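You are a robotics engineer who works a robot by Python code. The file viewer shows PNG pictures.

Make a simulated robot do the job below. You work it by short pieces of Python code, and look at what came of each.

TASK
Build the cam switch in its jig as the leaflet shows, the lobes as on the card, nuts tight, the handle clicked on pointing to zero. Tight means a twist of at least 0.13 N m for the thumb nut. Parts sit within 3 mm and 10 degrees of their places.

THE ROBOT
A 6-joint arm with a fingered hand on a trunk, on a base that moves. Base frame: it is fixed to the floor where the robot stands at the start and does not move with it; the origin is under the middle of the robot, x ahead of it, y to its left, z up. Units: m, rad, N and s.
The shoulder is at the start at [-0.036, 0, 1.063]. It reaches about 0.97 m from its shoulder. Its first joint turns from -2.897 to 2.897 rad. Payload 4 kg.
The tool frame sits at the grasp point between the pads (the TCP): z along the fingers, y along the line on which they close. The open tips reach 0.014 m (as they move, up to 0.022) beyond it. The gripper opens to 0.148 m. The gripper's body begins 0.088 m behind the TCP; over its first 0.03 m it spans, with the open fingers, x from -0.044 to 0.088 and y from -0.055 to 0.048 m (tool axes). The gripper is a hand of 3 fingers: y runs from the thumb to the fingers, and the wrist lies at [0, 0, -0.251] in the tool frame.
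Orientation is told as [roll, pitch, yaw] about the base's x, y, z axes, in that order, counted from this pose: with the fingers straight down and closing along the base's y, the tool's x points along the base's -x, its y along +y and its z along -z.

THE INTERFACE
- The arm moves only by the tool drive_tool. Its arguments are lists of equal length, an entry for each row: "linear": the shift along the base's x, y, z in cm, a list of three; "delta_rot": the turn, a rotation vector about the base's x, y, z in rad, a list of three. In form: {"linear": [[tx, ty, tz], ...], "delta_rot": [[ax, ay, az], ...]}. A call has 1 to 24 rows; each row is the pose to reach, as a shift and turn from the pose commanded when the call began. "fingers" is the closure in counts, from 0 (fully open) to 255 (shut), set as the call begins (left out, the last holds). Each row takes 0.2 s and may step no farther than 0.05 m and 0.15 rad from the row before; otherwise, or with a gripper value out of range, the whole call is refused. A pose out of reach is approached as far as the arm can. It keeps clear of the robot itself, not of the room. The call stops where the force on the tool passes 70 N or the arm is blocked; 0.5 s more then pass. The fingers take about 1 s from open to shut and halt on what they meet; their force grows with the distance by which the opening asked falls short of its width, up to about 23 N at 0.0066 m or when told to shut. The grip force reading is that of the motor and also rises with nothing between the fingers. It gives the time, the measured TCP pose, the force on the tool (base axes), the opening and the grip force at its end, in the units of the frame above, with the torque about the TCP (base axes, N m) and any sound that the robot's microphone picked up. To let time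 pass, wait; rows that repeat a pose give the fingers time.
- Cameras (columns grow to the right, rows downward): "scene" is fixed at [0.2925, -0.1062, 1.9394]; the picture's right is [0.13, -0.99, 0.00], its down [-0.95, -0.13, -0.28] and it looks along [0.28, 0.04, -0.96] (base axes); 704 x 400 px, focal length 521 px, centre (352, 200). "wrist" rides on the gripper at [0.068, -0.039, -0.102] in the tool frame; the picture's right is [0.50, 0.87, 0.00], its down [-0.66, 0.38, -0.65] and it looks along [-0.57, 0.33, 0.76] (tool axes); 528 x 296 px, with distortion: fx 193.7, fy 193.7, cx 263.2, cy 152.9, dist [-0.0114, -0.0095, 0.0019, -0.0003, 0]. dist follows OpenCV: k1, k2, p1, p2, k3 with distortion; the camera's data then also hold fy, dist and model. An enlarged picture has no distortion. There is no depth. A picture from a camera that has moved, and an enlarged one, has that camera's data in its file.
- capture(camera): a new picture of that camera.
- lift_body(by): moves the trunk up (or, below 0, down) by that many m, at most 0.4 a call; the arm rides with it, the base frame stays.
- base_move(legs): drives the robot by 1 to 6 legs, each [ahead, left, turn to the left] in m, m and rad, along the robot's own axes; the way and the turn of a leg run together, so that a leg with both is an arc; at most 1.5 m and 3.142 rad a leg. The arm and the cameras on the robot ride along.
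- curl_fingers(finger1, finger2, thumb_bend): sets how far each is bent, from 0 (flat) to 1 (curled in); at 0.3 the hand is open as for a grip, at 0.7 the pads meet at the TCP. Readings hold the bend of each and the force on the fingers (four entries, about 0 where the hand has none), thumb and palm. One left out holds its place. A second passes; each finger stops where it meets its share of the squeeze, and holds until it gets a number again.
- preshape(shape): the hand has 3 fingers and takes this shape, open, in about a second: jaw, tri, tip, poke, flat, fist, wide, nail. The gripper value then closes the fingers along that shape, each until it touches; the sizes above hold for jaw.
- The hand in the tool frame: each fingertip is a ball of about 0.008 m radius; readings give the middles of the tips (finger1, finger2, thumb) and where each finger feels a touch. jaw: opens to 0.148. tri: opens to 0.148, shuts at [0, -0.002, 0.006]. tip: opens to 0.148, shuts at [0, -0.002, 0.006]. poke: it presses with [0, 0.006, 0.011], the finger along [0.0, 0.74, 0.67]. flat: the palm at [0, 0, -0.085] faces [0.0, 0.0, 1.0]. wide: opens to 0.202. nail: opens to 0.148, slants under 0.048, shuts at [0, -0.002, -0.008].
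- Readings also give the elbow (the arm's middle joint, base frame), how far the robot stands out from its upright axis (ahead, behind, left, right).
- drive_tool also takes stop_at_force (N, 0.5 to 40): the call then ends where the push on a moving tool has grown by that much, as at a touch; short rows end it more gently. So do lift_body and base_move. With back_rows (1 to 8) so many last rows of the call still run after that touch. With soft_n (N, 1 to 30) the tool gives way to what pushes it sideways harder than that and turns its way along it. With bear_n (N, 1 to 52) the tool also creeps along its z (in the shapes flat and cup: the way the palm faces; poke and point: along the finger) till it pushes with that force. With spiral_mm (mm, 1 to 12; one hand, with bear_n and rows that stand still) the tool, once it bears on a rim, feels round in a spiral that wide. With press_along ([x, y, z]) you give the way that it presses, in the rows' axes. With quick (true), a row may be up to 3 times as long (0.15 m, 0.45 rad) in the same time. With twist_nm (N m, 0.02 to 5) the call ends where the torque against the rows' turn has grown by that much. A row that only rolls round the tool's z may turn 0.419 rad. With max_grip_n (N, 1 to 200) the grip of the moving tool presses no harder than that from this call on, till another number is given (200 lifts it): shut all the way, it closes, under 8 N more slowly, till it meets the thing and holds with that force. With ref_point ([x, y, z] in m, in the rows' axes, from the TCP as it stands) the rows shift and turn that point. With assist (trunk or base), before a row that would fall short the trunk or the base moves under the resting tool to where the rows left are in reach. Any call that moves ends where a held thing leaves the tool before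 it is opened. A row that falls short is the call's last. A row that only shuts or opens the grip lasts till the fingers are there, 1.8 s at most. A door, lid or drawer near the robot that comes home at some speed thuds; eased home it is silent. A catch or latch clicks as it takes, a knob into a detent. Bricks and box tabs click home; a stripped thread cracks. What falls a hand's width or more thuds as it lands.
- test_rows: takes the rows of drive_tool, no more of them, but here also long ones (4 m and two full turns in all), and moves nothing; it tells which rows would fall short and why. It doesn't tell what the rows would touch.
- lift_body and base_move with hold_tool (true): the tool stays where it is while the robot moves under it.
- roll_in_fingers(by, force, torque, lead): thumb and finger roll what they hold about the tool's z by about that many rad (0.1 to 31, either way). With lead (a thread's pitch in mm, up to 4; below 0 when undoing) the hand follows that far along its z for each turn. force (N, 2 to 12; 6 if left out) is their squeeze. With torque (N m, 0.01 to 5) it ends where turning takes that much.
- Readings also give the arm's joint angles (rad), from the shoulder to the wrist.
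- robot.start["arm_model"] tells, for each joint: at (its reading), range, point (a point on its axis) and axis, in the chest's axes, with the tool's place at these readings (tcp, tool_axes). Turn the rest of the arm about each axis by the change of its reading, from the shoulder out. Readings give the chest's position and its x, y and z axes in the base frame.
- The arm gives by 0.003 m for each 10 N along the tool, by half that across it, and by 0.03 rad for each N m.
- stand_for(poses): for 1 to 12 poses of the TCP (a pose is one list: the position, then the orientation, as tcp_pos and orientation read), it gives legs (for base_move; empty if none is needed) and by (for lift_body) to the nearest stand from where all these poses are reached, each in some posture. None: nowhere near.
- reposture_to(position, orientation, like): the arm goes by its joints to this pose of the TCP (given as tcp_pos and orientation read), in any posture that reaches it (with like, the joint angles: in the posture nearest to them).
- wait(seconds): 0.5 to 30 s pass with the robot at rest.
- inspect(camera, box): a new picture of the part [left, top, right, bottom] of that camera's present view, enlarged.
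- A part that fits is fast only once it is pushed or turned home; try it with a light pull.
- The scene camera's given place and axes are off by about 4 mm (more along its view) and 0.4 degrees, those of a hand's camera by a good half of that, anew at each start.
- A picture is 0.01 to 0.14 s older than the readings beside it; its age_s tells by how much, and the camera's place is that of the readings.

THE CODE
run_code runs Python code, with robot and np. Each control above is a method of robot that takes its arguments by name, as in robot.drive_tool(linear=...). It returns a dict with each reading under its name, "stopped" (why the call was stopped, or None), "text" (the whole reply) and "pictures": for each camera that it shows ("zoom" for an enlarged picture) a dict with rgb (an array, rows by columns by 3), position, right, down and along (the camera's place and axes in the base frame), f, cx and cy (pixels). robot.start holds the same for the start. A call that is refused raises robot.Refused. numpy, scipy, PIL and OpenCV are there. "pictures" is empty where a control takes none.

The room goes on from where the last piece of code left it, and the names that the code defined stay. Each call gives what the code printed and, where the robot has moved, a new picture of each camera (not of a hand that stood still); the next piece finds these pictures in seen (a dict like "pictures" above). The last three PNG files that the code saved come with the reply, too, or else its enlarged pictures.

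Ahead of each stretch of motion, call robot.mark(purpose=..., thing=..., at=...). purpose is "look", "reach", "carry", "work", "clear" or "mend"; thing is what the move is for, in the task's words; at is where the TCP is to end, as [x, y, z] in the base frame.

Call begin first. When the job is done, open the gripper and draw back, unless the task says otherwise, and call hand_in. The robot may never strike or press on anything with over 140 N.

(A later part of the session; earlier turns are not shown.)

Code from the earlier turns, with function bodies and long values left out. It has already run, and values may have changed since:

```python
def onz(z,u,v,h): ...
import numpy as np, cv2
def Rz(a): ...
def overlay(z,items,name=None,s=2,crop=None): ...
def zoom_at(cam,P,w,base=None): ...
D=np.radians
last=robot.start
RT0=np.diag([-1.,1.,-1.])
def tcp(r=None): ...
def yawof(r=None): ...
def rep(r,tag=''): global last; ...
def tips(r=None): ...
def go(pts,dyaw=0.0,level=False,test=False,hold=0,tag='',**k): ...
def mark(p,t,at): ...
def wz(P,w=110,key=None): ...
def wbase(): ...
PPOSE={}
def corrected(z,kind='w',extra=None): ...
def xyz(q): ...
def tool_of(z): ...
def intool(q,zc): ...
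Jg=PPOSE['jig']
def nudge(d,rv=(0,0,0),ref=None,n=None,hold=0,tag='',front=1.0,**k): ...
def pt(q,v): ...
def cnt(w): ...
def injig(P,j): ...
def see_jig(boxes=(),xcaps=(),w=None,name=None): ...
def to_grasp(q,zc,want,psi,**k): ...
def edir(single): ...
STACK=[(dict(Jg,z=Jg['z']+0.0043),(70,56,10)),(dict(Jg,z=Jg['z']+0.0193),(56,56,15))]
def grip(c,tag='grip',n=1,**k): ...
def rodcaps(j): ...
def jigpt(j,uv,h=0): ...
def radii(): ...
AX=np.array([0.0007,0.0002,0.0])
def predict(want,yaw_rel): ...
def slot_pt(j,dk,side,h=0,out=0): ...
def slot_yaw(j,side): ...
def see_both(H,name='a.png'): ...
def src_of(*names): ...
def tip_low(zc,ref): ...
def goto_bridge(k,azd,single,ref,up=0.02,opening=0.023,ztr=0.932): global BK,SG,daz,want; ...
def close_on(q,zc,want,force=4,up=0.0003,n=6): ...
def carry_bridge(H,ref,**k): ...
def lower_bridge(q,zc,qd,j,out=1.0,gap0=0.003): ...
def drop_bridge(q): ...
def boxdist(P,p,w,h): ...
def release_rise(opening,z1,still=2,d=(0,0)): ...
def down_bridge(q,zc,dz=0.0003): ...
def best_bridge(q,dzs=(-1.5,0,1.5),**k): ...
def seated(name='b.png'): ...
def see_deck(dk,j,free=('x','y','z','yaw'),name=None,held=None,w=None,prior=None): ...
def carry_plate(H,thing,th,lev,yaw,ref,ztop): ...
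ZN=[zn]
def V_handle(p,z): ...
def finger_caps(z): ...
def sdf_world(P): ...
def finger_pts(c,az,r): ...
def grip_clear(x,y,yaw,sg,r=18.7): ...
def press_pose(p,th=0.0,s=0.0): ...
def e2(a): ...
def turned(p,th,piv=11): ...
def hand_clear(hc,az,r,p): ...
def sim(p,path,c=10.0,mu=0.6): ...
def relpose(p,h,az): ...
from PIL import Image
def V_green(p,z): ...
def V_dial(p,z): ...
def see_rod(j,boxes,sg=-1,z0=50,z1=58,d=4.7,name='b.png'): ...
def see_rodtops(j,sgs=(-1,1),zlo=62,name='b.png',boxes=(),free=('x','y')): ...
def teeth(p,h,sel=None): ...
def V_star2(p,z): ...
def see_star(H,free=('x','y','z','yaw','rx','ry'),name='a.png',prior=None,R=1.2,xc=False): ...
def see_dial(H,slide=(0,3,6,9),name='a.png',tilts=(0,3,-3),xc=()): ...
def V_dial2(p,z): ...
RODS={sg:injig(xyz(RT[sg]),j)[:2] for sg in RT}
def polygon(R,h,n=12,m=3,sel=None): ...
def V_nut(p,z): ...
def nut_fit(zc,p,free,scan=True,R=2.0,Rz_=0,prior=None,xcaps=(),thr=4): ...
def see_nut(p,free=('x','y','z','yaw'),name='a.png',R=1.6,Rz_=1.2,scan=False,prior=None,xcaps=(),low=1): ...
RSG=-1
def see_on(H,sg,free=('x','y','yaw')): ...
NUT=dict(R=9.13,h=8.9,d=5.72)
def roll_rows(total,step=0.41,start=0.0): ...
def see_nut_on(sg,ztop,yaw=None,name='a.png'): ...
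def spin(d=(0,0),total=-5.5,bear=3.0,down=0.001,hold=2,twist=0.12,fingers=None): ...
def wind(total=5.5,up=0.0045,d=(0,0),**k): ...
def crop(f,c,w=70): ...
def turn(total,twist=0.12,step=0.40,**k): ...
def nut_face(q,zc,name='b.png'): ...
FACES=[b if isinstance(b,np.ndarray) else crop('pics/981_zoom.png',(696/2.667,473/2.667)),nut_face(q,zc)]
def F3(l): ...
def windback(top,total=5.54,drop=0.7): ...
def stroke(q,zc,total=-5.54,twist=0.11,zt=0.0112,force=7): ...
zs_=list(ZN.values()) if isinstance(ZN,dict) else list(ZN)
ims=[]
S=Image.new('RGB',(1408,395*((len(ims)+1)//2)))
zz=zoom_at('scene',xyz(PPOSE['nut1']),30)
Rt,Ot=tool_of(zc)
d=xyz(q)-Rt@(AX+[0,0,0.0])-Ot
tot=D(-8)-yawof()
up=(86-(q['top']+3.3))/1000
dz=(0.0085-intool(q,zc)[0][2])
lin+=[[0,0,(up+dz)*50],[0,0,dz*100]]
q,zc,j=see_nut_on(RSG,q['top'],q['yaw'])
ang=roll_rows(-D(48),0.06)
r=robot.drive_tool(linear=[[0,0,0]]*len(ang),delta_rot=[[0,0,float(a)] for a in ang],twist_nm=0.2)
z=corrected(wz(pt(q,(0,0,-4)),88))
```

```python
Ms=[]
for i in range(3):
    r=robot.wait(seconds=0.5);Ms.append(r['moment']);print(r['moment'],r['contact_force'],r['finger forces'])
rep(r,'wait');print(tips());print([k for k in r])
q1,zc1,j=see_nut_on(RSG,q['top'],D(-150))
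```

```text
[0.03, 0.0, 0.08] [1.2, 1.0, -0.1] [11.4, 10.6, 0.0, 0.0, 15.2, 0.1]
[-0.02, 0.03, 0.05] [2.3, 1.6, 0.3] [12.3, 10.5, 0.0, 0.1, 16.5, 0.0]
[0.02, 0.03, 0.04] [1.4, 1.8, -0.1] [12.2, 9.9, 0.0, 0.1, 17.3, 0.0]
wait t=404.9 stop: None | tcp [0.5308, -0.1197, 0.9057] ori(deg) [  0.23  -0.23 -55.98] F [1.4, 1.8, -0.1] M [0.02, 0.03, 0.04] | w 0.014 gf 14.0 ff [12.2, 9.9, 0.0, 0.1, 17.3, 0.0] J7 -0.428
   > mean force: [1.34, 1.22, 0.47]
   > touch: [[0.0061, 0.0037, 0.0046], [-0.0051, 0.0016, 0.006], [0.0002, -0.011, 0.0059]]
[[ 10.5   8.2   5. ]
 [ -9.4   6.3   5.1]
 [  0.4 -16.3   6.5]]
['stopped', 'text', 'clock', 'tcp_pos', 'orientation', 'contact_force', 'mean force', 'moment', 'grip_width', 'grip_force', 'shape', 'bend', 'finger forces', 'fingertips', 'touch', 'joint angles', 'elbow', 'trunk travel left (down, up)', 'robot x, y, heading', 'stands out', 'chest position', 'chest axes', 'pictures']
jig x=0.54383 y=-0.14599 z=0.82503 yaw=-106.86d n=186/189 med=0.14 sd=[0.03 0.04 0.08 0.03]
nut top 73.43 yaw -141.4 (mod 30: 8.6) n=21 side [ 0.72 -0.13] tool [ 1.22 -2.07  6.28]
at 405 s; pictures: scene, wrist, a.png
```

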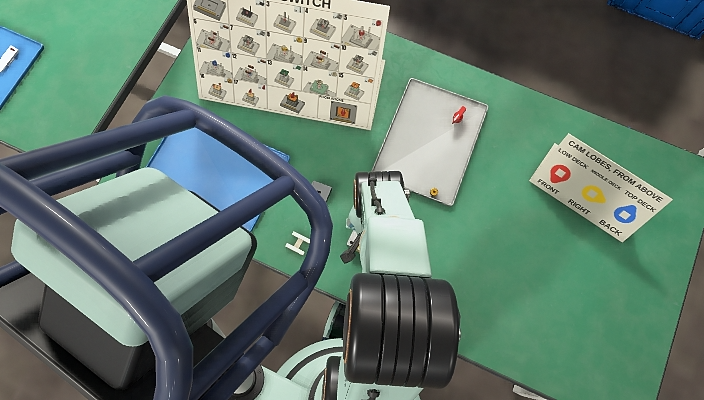

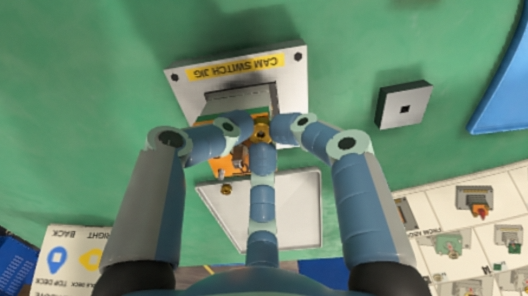

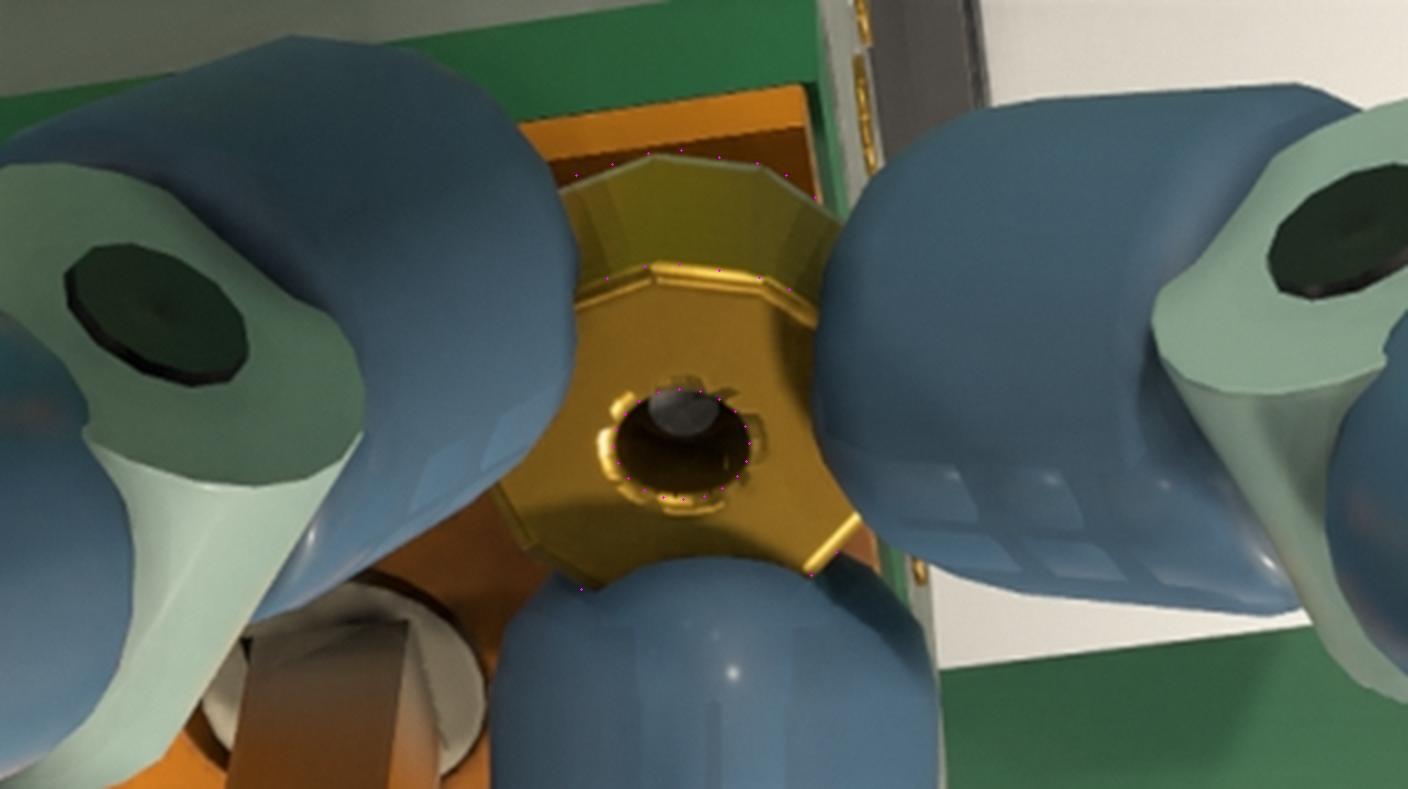

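```python
def back(total,opening=0.0225):
    ang=[0.0]+roll_rows(total,0.30)
    r=robot.drive_tool(linear=[[0,0,0]]*len(ang),delta_rot=[[0,0,float(a)] for a in ang],fingers=cnt(opening));rep(r,'back');print(radii());return r
back(D(48))
q,zc,j=see_nut_on(RSG,75,D(-145));FACES.append(nut_face(q,zc))
```

```text
back t=407.0 stop: None | tcp [0.5312, -0.1207, 0.9055] ori(deg) [ 0.4  -0.17 -8.48] F [0.0, -0.4, 0.9] M [0.03, -0.01, 0.05] | w 0.0215 gf 0.1 ff [0.0, 0.1, 0.0, 0.0, 0.0, 0.1] J7 -1.279
   > joints allow a turn about the tool's z of: [4.189, -1.745]
[19.7 18.4 19.4]
jig x=0.54330 y=-0.14780 z=0.82601 yaw=-106.78d n=194/195 med=0.10 sd=[0.04 0.04 0.12 0.04]
nut top 74.50 yaw -140.5 (mod 30: 9.5) n=37 side [-0.06 -0.05] tool [2.83 0.06 4.89]
at 407 s; pictures: scene, wrist, a.png
```

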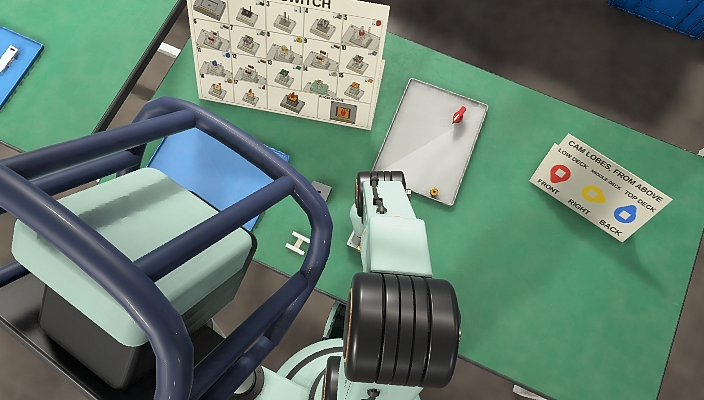

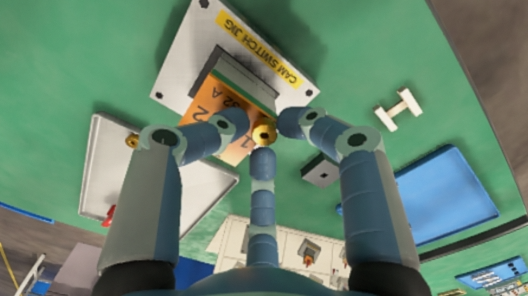

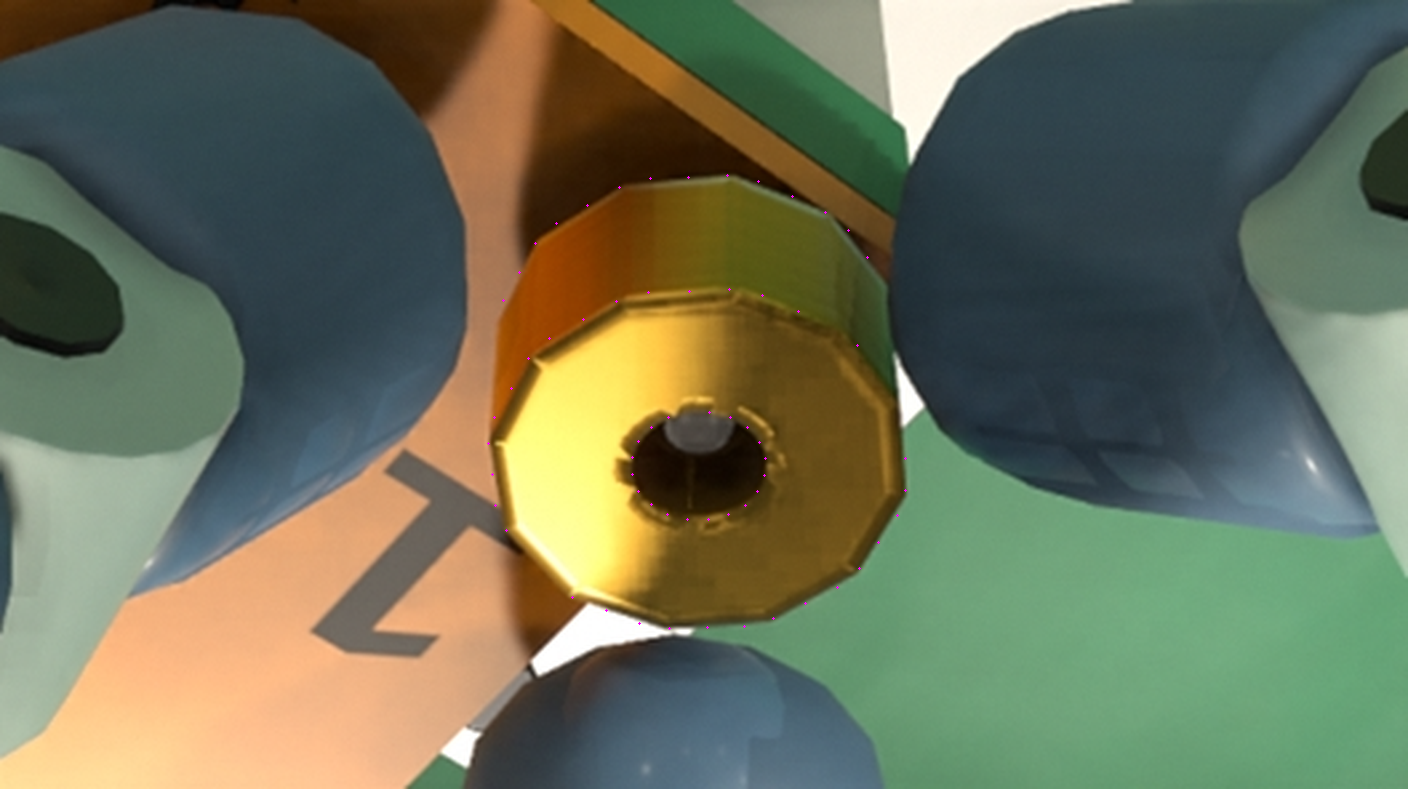

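```python
def tighten(q,zc,force=19,twist=0.18,total=-D(48),step=0.07,zt=0.0048):
    Rt,Ot=tool_of(zc);d=xyz(q)-Rt@(AX+[0,0,zt])-Ot;print('to nut',np.round(d*1000,2))
    d[:2]*=0.6 if np.linalg.norm(d[:2])>0.0007 else 0
    if abs(d[2])<0.0005: d[2]=0
    rep(robot.drive_tool(linear=[F3(d*100)]*3,delta_rot=[[0,0,0]]*3,fingers=255,max_grip_n=force),'grip');print(radii())
    ang=roll_rows(total,step)
    r=robot.drive_tool(linear=[[0,0,0]]*len(ang),delta_rot=[[0,0,float(a)] for a in ang],twist_nm=twist);rep(r,'tighten');print(tips(),radii());return r
r=tighten(q,zc)
q1,zc1,j=see_nut_on(RSG,75,D(-160))
```

```text
to nut [-2.13  0.17 -0.09]
grip t=408.0 stop: None | tcp [0.53, -0.1193, 0.9048] ori(deg) [ 0.4  -0.17 -8.48] F [0.6, 0.1, -0.5] M [-0.02, 0.01, 0.01] | w 0.0128 gf 13.5 ff [11.6, 11.1, 0.0, 0.0, 12.8, 0.0] J7 -1.278
   > mean force: [0.21, -0.07, 0.44]
   > touch: [[0.0083, 0.0037, 0.0049], [-0.0075, 0.0031, 0.0046], [0.0005, -0.0078, 0.0061]]
   > joints allow a turn about the tool's z of: [4.189, -1.745]
[14.3 13.6 12.5]
tighten t=412.1 stop: None | tcp [0.529, -0.1192, 0.9049] ori(deg) [  0.11  -0.06 -56.09] F [0.4, -2.2, 0.7] M [-0.02, -0.01, 0.17] | w 0.012 gf 18.7 ff [20.4, 15.3, 0.1, 0.0, 16.5, 0.0] J7 -0.426
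   > touch: [[0.0096, 0.0054, 0.0054], [-0.0056, 0.0041, 0.0036], [0.0022, -0.0071, 0.0043]]
   > joints allow a turn about the tool's z of: [3.316, -2.618]
[[ 13.5   6.5   6. ]
 [-10.1   5.6   5.7]
 [  0.1 -12.    5.2]] [14.9 11.5 12. ]
jig x=0.54307 y=-0.14633 z=0.82535 yaw=-106.82d n=185/187 med=0.13 sd=[0.03 0.04 0.08 0.04]
nut top 73.86 yaw -161.4 (mod 30: 18.6) n=17 side [-2.38  0.31] tool [2.46 1.93 5.51]
at 412 s; pictures: scene, wrist, a.png
```

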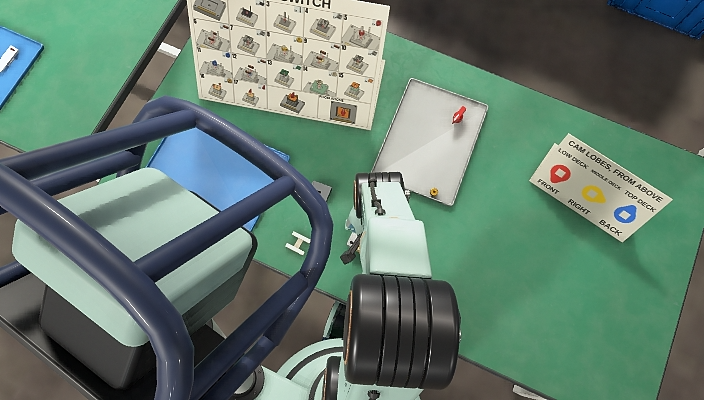

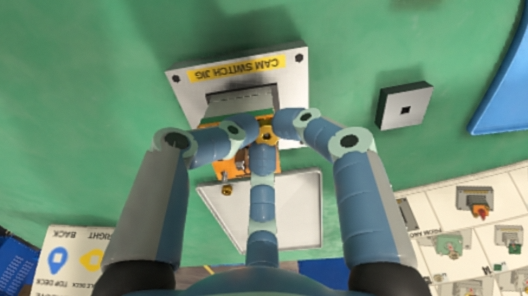

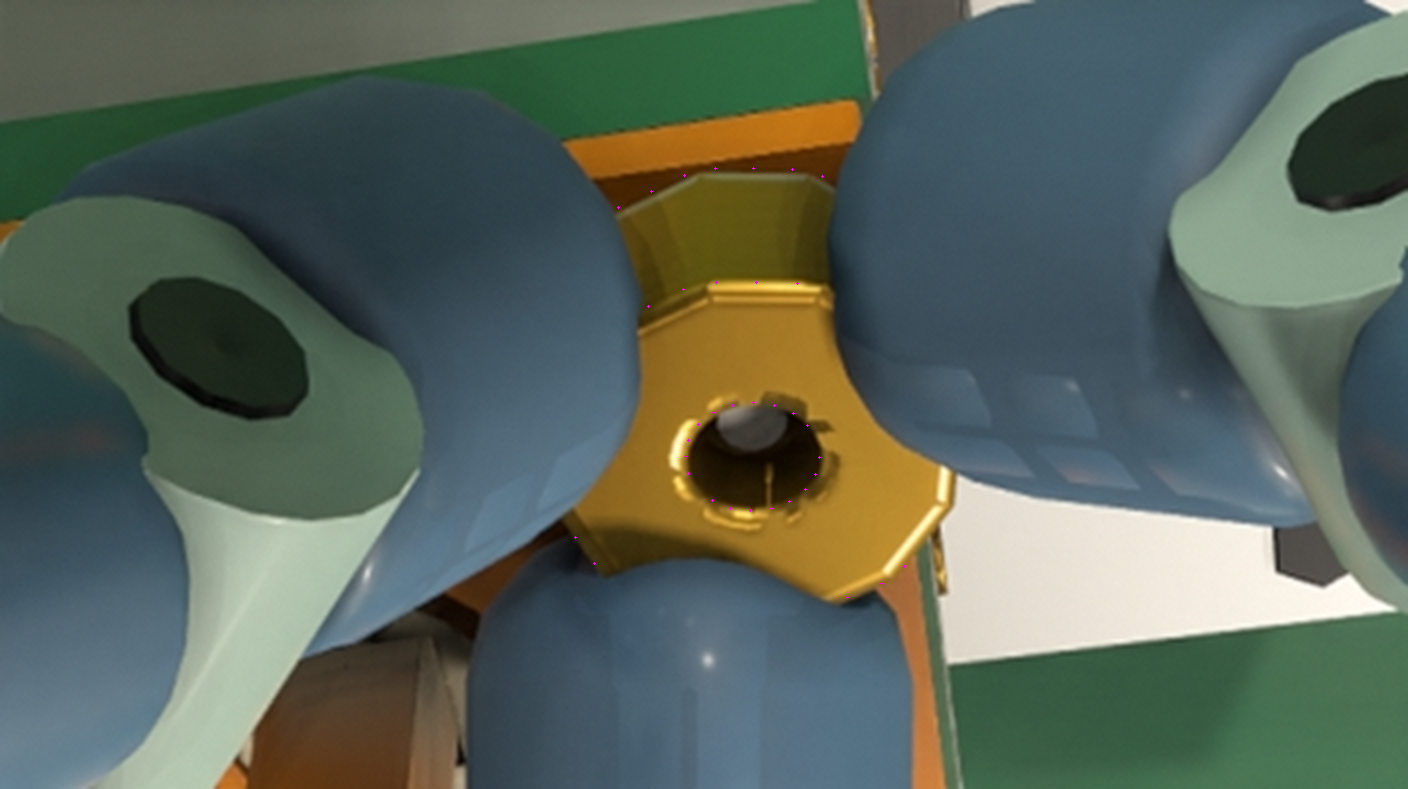

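```python
for i in range(2):
    r=robot.wait(seconds=0.5);print(r['moment'],r['mean force'],r['finger forces'],r.get('touch'))
rep(r,'wait')
```

```text
[0.02, -0.01, 0.19] [0.41, -1.49, 0.21] [21.7, 15.9, 0.1, 0.0, 16.8, 0.0] [[0.0104, 0.0048, 0.0065], [-0.0061, 0.0044, 0.004], [0.0013, -0.0071, 0.0047]]
[-0.01, -0.01, 0.18] [0.91, -1.47, -0.16] [21.9, 16.3, 0.1, 0.0, 16.1, 0.0] [[0.0103, 0.0066, 0.0047], [-0.0063, 0.0042, 0.0055], [0.0024, -0.0071, 0.005]]
wait t=413.2 stop: None | tcp [0.529, -0.1194, 0.9047] ori(deg) [  0.17  -0.17 -56.09] F [0.8, -2.1, -0.8] M [-0.01, -0.01, 0.18] | w 0.0122 gf 19.0 ff [21.9, 16.3, 0.1, 0.0, 16.1, 0.0] J7 -0.429
   > mean force: [0.91, -1.47, -0.16]
   > touch: [[0.0103, 0.0066, 0.0047], [-0.0063, 0.0042, 0.0055], [0.0024, -0.0071, 0.005]]
at 413 s; pictures: scene, wrist
```

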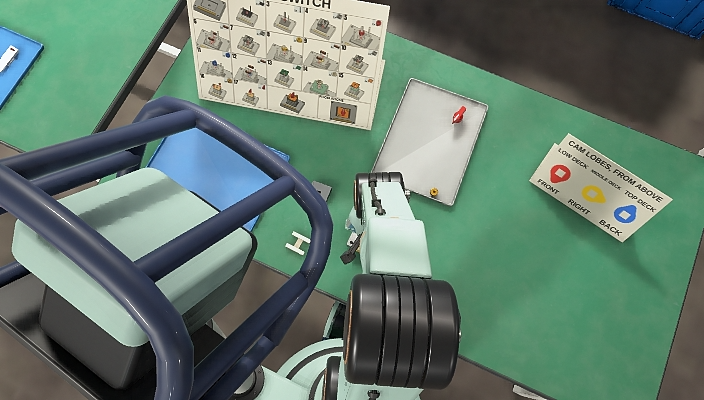

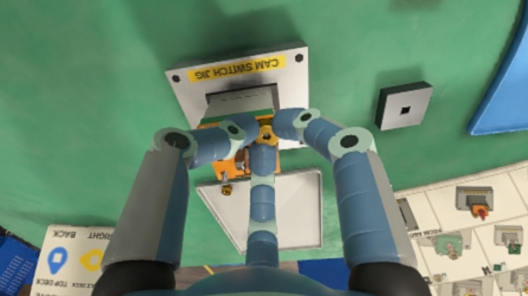

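```python
mark('clear','thumb nut',tcp()+[0,0,0.03])
rep(robot.drive_tool(linear=[[0,0,0],[0,0,0]],delta_rot=[[0,0,0],[0,0,0.14]],fingers=cnt(0.023)),'open');print(radii())
q,zc,j=see_nut_on(RSG,75,D(-160),name='b.png');NUTA=dict(q)
psi=D(-42.8);want=-edir('f2')*0.003+[0,0,0.007]
T=np.array([0.6584,-0.2485,0.8145])-Rz(psi)@RT0@(want+AX);mark('reach','thumb nut',T);p0=tcp()
go([[p0[0],p0[1],0.94],[T[0]-0.015,T[1]+0.012,0.925],T+[0,0,0.02]],dyaw=psi-yawof(),level=True,rad=0.02,yspan=(0.25,0.85),v=0.035)
q,zc=see_nut(dict(NUT,x=0.6584,y=-0.2485,z=0.8145,yaw=0,rx=0,ry=0),scan=True,R=3.2,Rz_=2.4);print(tips(),radii())
```

```text
open t=414.6 stop: None | tcp [0.5288, -0.1189, 0.9049] ori(deg) [  0.11  -0.06 -48.36] F [0.5, -1.1, 0.4] M [0.02, -0.01, -0.02] | w 0.0227 gf 0.0 ff [0.0, 0.1, 0.0, 0.1, 0.0, 0.1] J7 -0.562
   > joints allow a turn about the tool's z of: [3.491, -2.443]
[19.5 19.7 18.2]
jig x=0.54361 y=-0.14652 z=0.82525 yaw=-106.79d n=186/191 med=0.14 sd=[0.03 0.04 0.07 0.04]
nut top 75.05 yaw -163.7 (mod 30: 16.3) n=40 side [-0.37  0.01] tool [0.63 0.11 4.37]
 t=417.3 stop: None | tcp [0.6603, -0.2523, 0.8426] ori(deg) [  0.34   0.   -42.8 ] F [0.8, 0.3, 0.7] M [0.0, -0.01, 0.0] | w 0.0227 gf 0.0 ff [0.1, 0.0, 0.0, 0.1, 0.0, 0.1] J7 -1.086
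   > joints allow a turn about the tool's z of: [4.014, -1.92]
nut x=0.65801 y=-0.24743 z=0.81470 yaw=6.16d rx=0.00d ry=0.00d n=49/61 med=0.30 sd=[0.12 0.04 0.22 0.64] tool [ 5.5   1.33 27.7 ]
[[ 16.9   9.8   6.2]
 [-17.2   9.7   6.2]
 [  0.  -18.2   5.7]] [19.5 19.7 18.2]
at 417 s; pictures: scene, wrist, b.png, a.png
```

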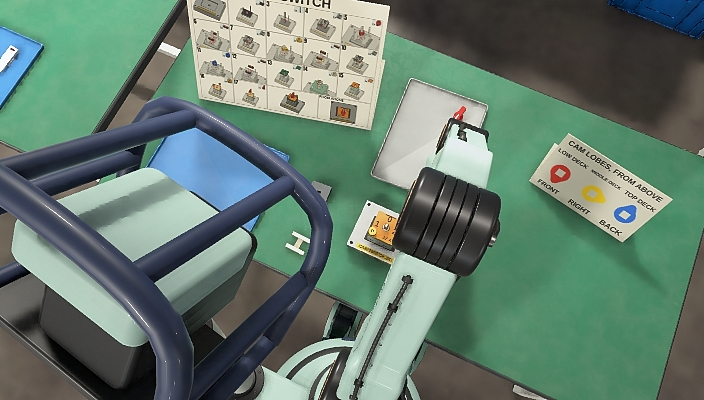

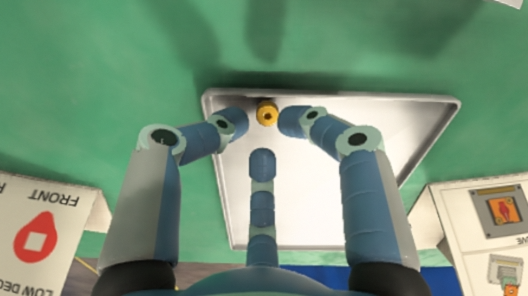

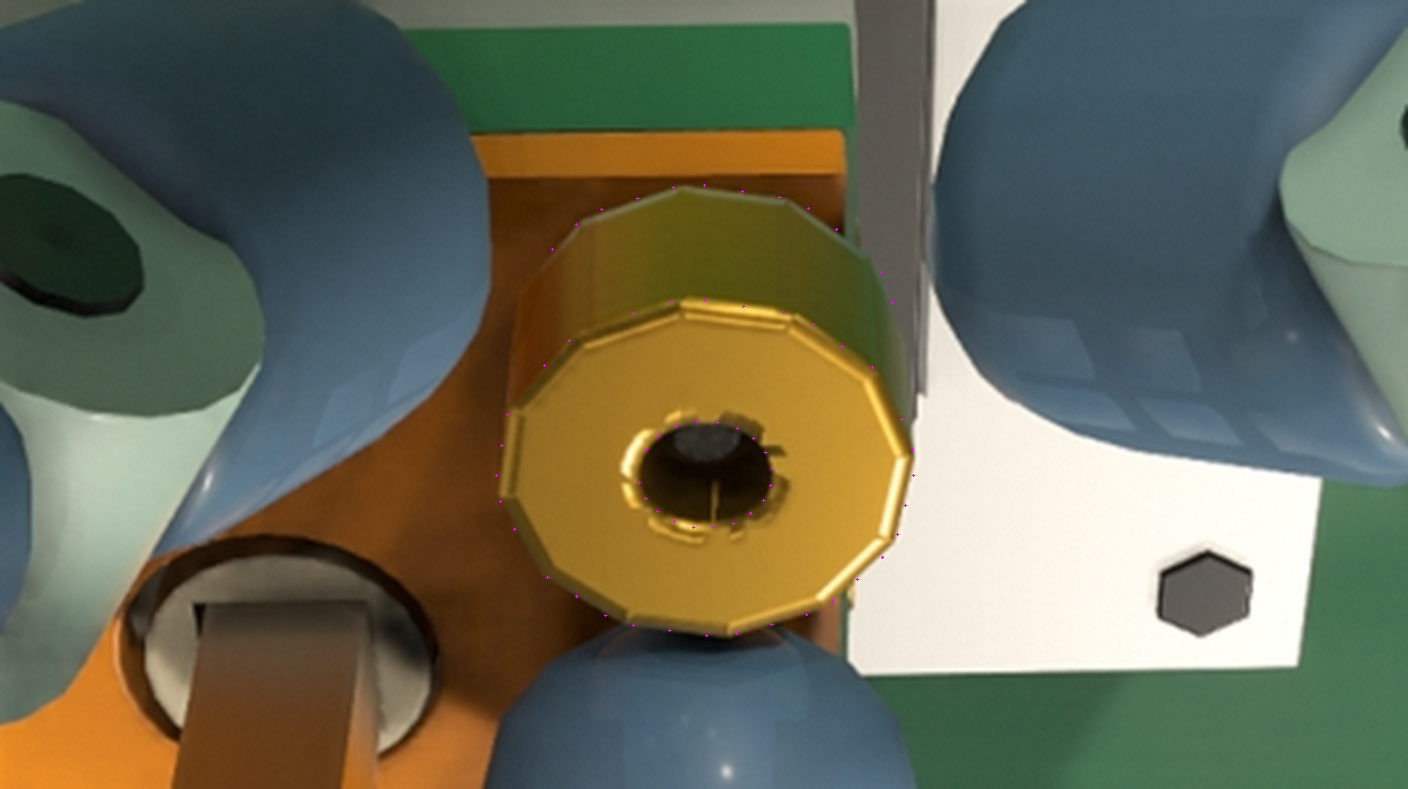

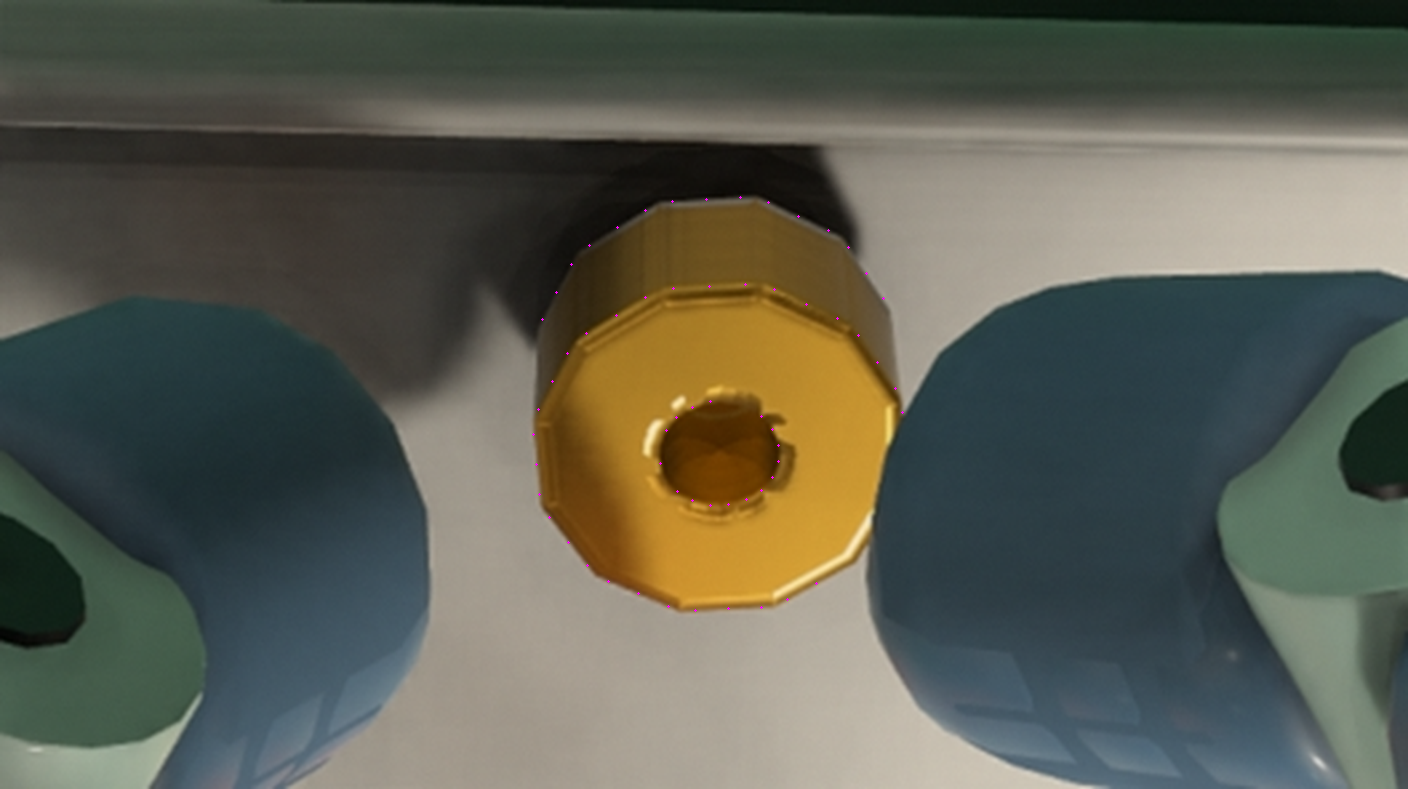

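```python
n_=np.array([np.cos(D(167.2)),np.sin(D(167.2))])
for uv in [(200,130),(700,141),(1200,150),(700,100)]: print(uv,np.round((onz(zc,uv[0]/2.667,uv[1]/2.667,q['z']-0.0042)-xyz(q))[:2]@n_*1000,1))
want=-edir('f2')*0.003+[0,0,0.0125]
to_grasp(q,zc,want,yawof(),n=4,front=0.5,stop_at_force=2.5,fingers=cnt(0.0235));print(tips(),radii())
b=corrected(wbase());Rt,Ot=tool_of(b);P=Ot+Rt@(want+AX)
q,zc=see_nut(dict(q,x=P[0],y=P[1],z=P[2]),R=2.0,Rz_=1.6);print((want+AX)*1000)
```

```text
(200, 130) 14.4
(700, 141) 13.9
(1200, 150) 13.5
(700, 100) 15.9
nudge mm [  0.22   3.52 -15.19] deg [ 0.    0.   -0.01]
 t=418.6 stop: None | tcp [0.6624, -0.2488, 0.827] ori(deg) [  0.34   0.   -42.8 ] F [0.4, -0.1, -0.4] M [0.0, -0.03, 0.01] | w 0.0227 gf 0.1 ff [0.0, 0.1, 0.1, 0.0, 0.0, 0.0] J7 -1.075
   > joints allow a turn about the tool's z of: [4.014, -1.92]
[[ 16.9   9.8   6.2]
 [-17.2   9.7   6.2]
 [  0.  -18.2   5.7]] [19.5 19.7 18.2]
nut x=0.65968 y=-0.24873 z=0.81379 yaw=5.54d rx=0.00d ry=0.00d n=45/60 med=0.41 sd=[0.13 0.03 0.23 0.73] tool [ 3.7  -1.98 13.65]
[ 3.2981 -1.3    12.5   ]
at 419 s; pictures: scene, wrist, a.png
```

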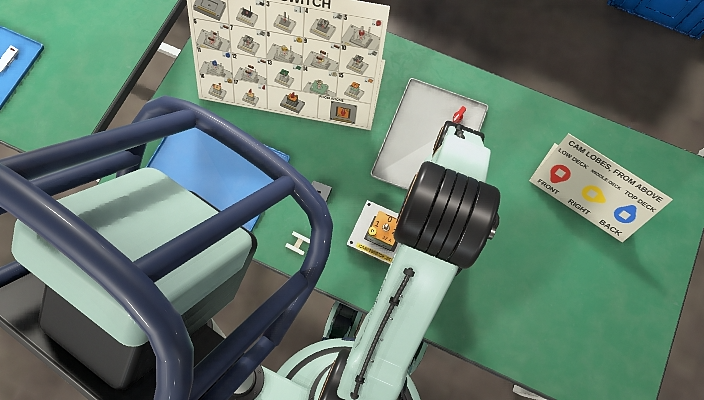

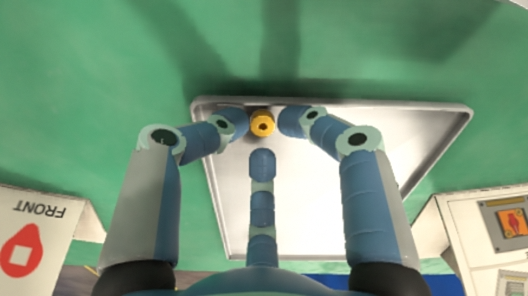

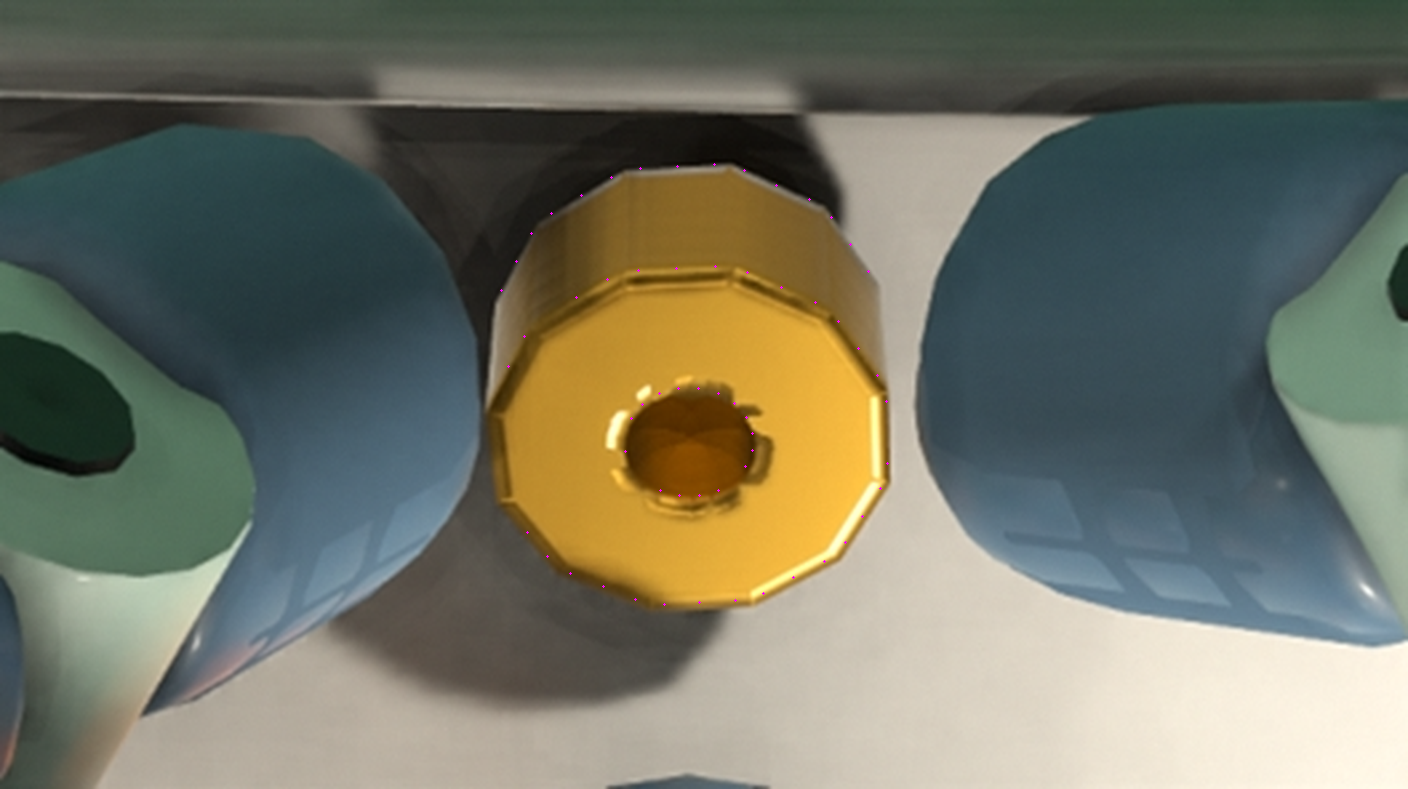

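```python
Rt,Ot=tool_of(zc);d=Rt@np.array([-0.0002,-0.0004,0]);d[2]=-0.0071
nudge(d,n=3,front=0.34,stop_at_force=2.5);print(tips(),radii())
b=corrected(wbase());Rt,Ot=tool_of(b);P=Ot+Rt@np.array([0.0038,-0.0016,0.0065])
q,zc=see_nut(dict(q,x=P[0],y=P[1],z=P[2]),R=1.6,Rz_=1.2,name='b.png')
t=intool(q,zc)[0]
if t[2]<0.0078:
    grip(255,n=4,max_grip_n=6);print(tips(),radii())
    q,zc=see_nut(intool(q,zc),free=('x','y','yaw'),R=2.0,Rz_=0,scan=True)
```

```text
nudge mm [-0.13 -0.43 -7.1 ] deg [0. 0. 0.]
 t=419.5 stop: None | tcp [0.6634, -0.2489, 0.8197] ori(deg) [  0.34   0.   -42.8 ] F [0.3, 0.4, 0.5] M [0.04, 0.0, 0.02] | w 0.0227 gf 0.1 ff [0.4, 0.1, 0.0, 0.1, 0.2, 0.0] J7 -1.075
   > touch: [[0.0243, 0.0079, 0.0071], -, -]
   > joints allow a turn about the tool's z of: [4.014, -1.92]
[[ 16.9   9.8   6.2]
 [-17.2   9.7   6.2]
 [  0.  -18.2   5.7]] [19.5 19.7 18.2]
nut x=0.65833 y=-0.24756 z=0.81510 yaw=5.56d rx=0.00d ry=0.00d n=47/59 med=0.29 sd=[0.1  0.03 0.16 0.68] tool [ 4.67 -2.39  4.29]
grip t=421.0 stop: None | tcp [0.6631, -0.2489, 0.8197] ori(deg) [  0.34  -0.06 -42.8 ] F [0.2, 1.1, -0.3] M [-0.01, 0.0, 0.03] | w 0.0145 gf 6.0 ff [5.3, 4.1, 0.0, 0.0, 5.1, 0.0] J7 -1.075
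   > mean force: [-0.07, -0.01, 0.47]
   > touch: [[0.0111, 0.0046, 0.0056], [-0.0032, 0.0023, 0.0056], [0.0023, -0.01, 0.006]]
   > joints allow a turn about the tool's z of: [4.014, -1.92]
[[ 14.3   9.1   5.7]
 [ -7.6   5.6   4.5]
 [ -0.9 -15.8   6.4]] [16.9  9.4 15.8]
nut x=0.65877 y=-0.24714 z=0.81512 yaw=4.43d rx=-0.01d ry=-0.01d n=31/40 med=0.46 sd=[0.02 0.04 0.83] tool [ 4.44 -1.73  4.3 ]
at 421 s; pictures: scene, wrist, b.png, a.png
```

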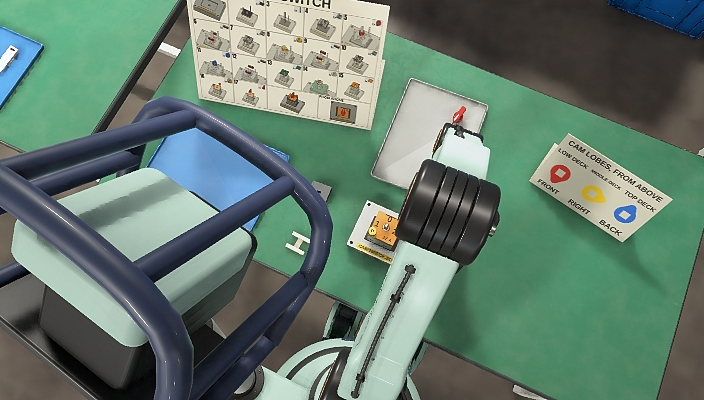

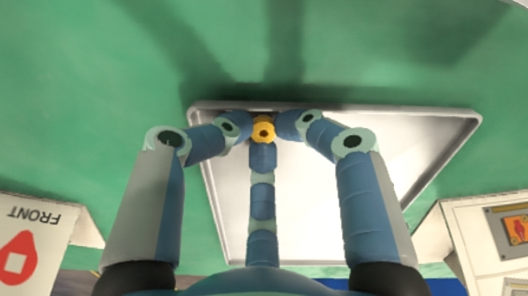

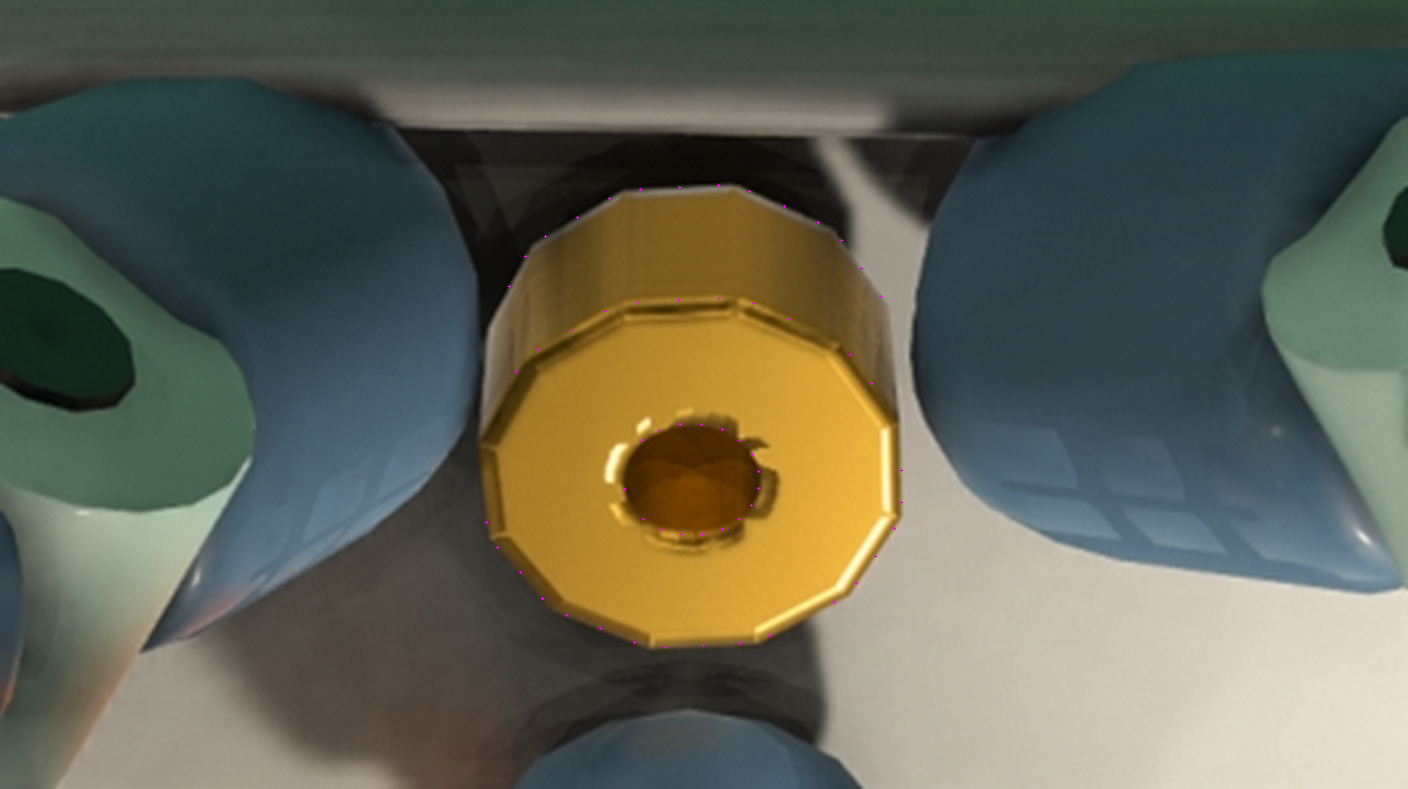

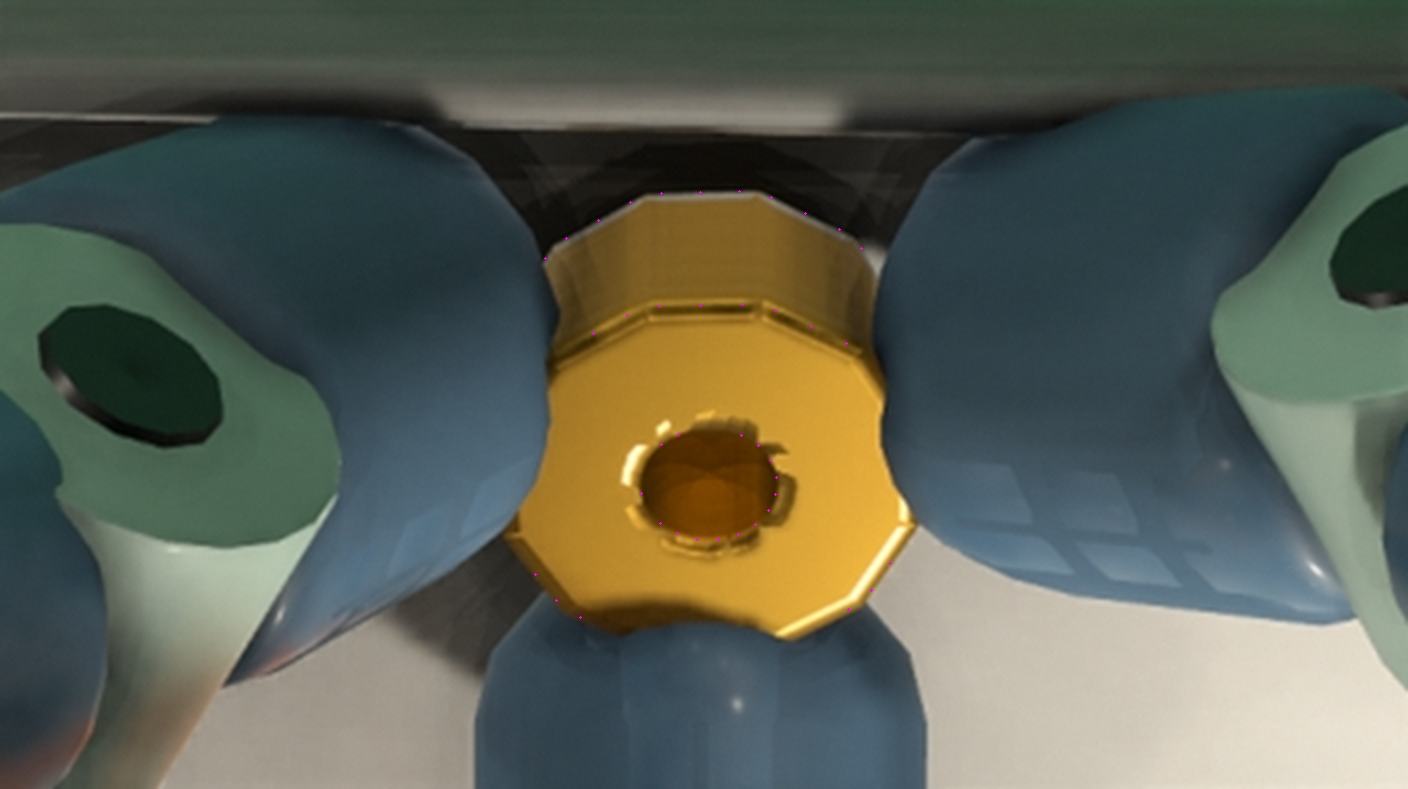

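```python
H=intool(q,zc);RSG=1;psi=D(-91.84)
c=jigpt(Jg,RODS[RSG],71.4+12+5.5);T=c-Rz(psi)@RT0@H[0];mark('carry','thumb nut',T-[0,0,0.011]);p0=tcp()
go([[p0[0]+0.001,p0[1],0.932],[T[0],T[1],0.932],T],dyaw=psi-yawof(),level=True,rad=0.04,yspan=(0.2,0.85),v=0.035);print(tips(),radii())
q,zc=see_nut(H,free=('x','y','yaw'),Rz_=0,R=1.2,scan=True)
j,zJ=see_jig(STACK,rodcaps(Jg),name='b.png');print(injig(pt(q,(0,0,-12)),j)-np.r_[RODS[RSG],71.4])
c=jigpt(j,RODS[-1],75.1);qa,za=see_nut(dict(NUT,x=c[0],y=c[1],z=c[2],yaw=NUTA['yaw'],rx=0,ry=0),free=('x','y','yaw'),Rz_=0,name='c.png');print(injig(xyz(qa),j))
```

```text
t=423.8 stop: None | tcp [0.558, -0.1762, 0.9171] ori(deg) [ -0.34  -0.17 -91.9 ] F [0.5, 0.5, 0.0] M [-0.01, 0.05, 0.04] | w 0.0144 gf 5.9 ff [5.6, 3.6, 0.0, 0.0, 5.7, 0.0] J7 -0.037
   > touch: [[0.0108, 0.004, 0.0063], [-0.0027, 0.0019, 0.0053], [0.0015, -0.0107, 0.005]]
   > joints allow a turn about the tool's z of: [2.967, -2.967]
[[ 14.4   8.1   5.9]
 [ -8.5   4.5   5.4]
 [ -0.9 -15.8   6.4]] [16.5  9.6 15.8]
nut x=0.55668 y=-0.17201 z=0.91186 yaw=-44.61d rx=-0.09d ry=0.56d n=32/45 med=0.43 sd=[0.03 0.02 1.07] tool [ 4.36 -2.08  4.3 ]
jig x=0.54388 y=-0.14471 z=0.82503 yaw=-106.96d n=134/136 med=0.10 sd=[0.05 0.05 0.15 0.07]
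[ 1.09 -0.72  3.43]
nut x=0.53000 y=-0.11834 z=0.90013 yaw=-157.82d rx=0.00d ry=0.00d n=31/59 med=0.64 sd=[0.02 0.02 0.66] tool [ 57.16 -30.4   16.13]
[-21.17 -20.97  75.1 ]
at 424 s; pictures: scene, wrist, a.png, b.png, c.png
```

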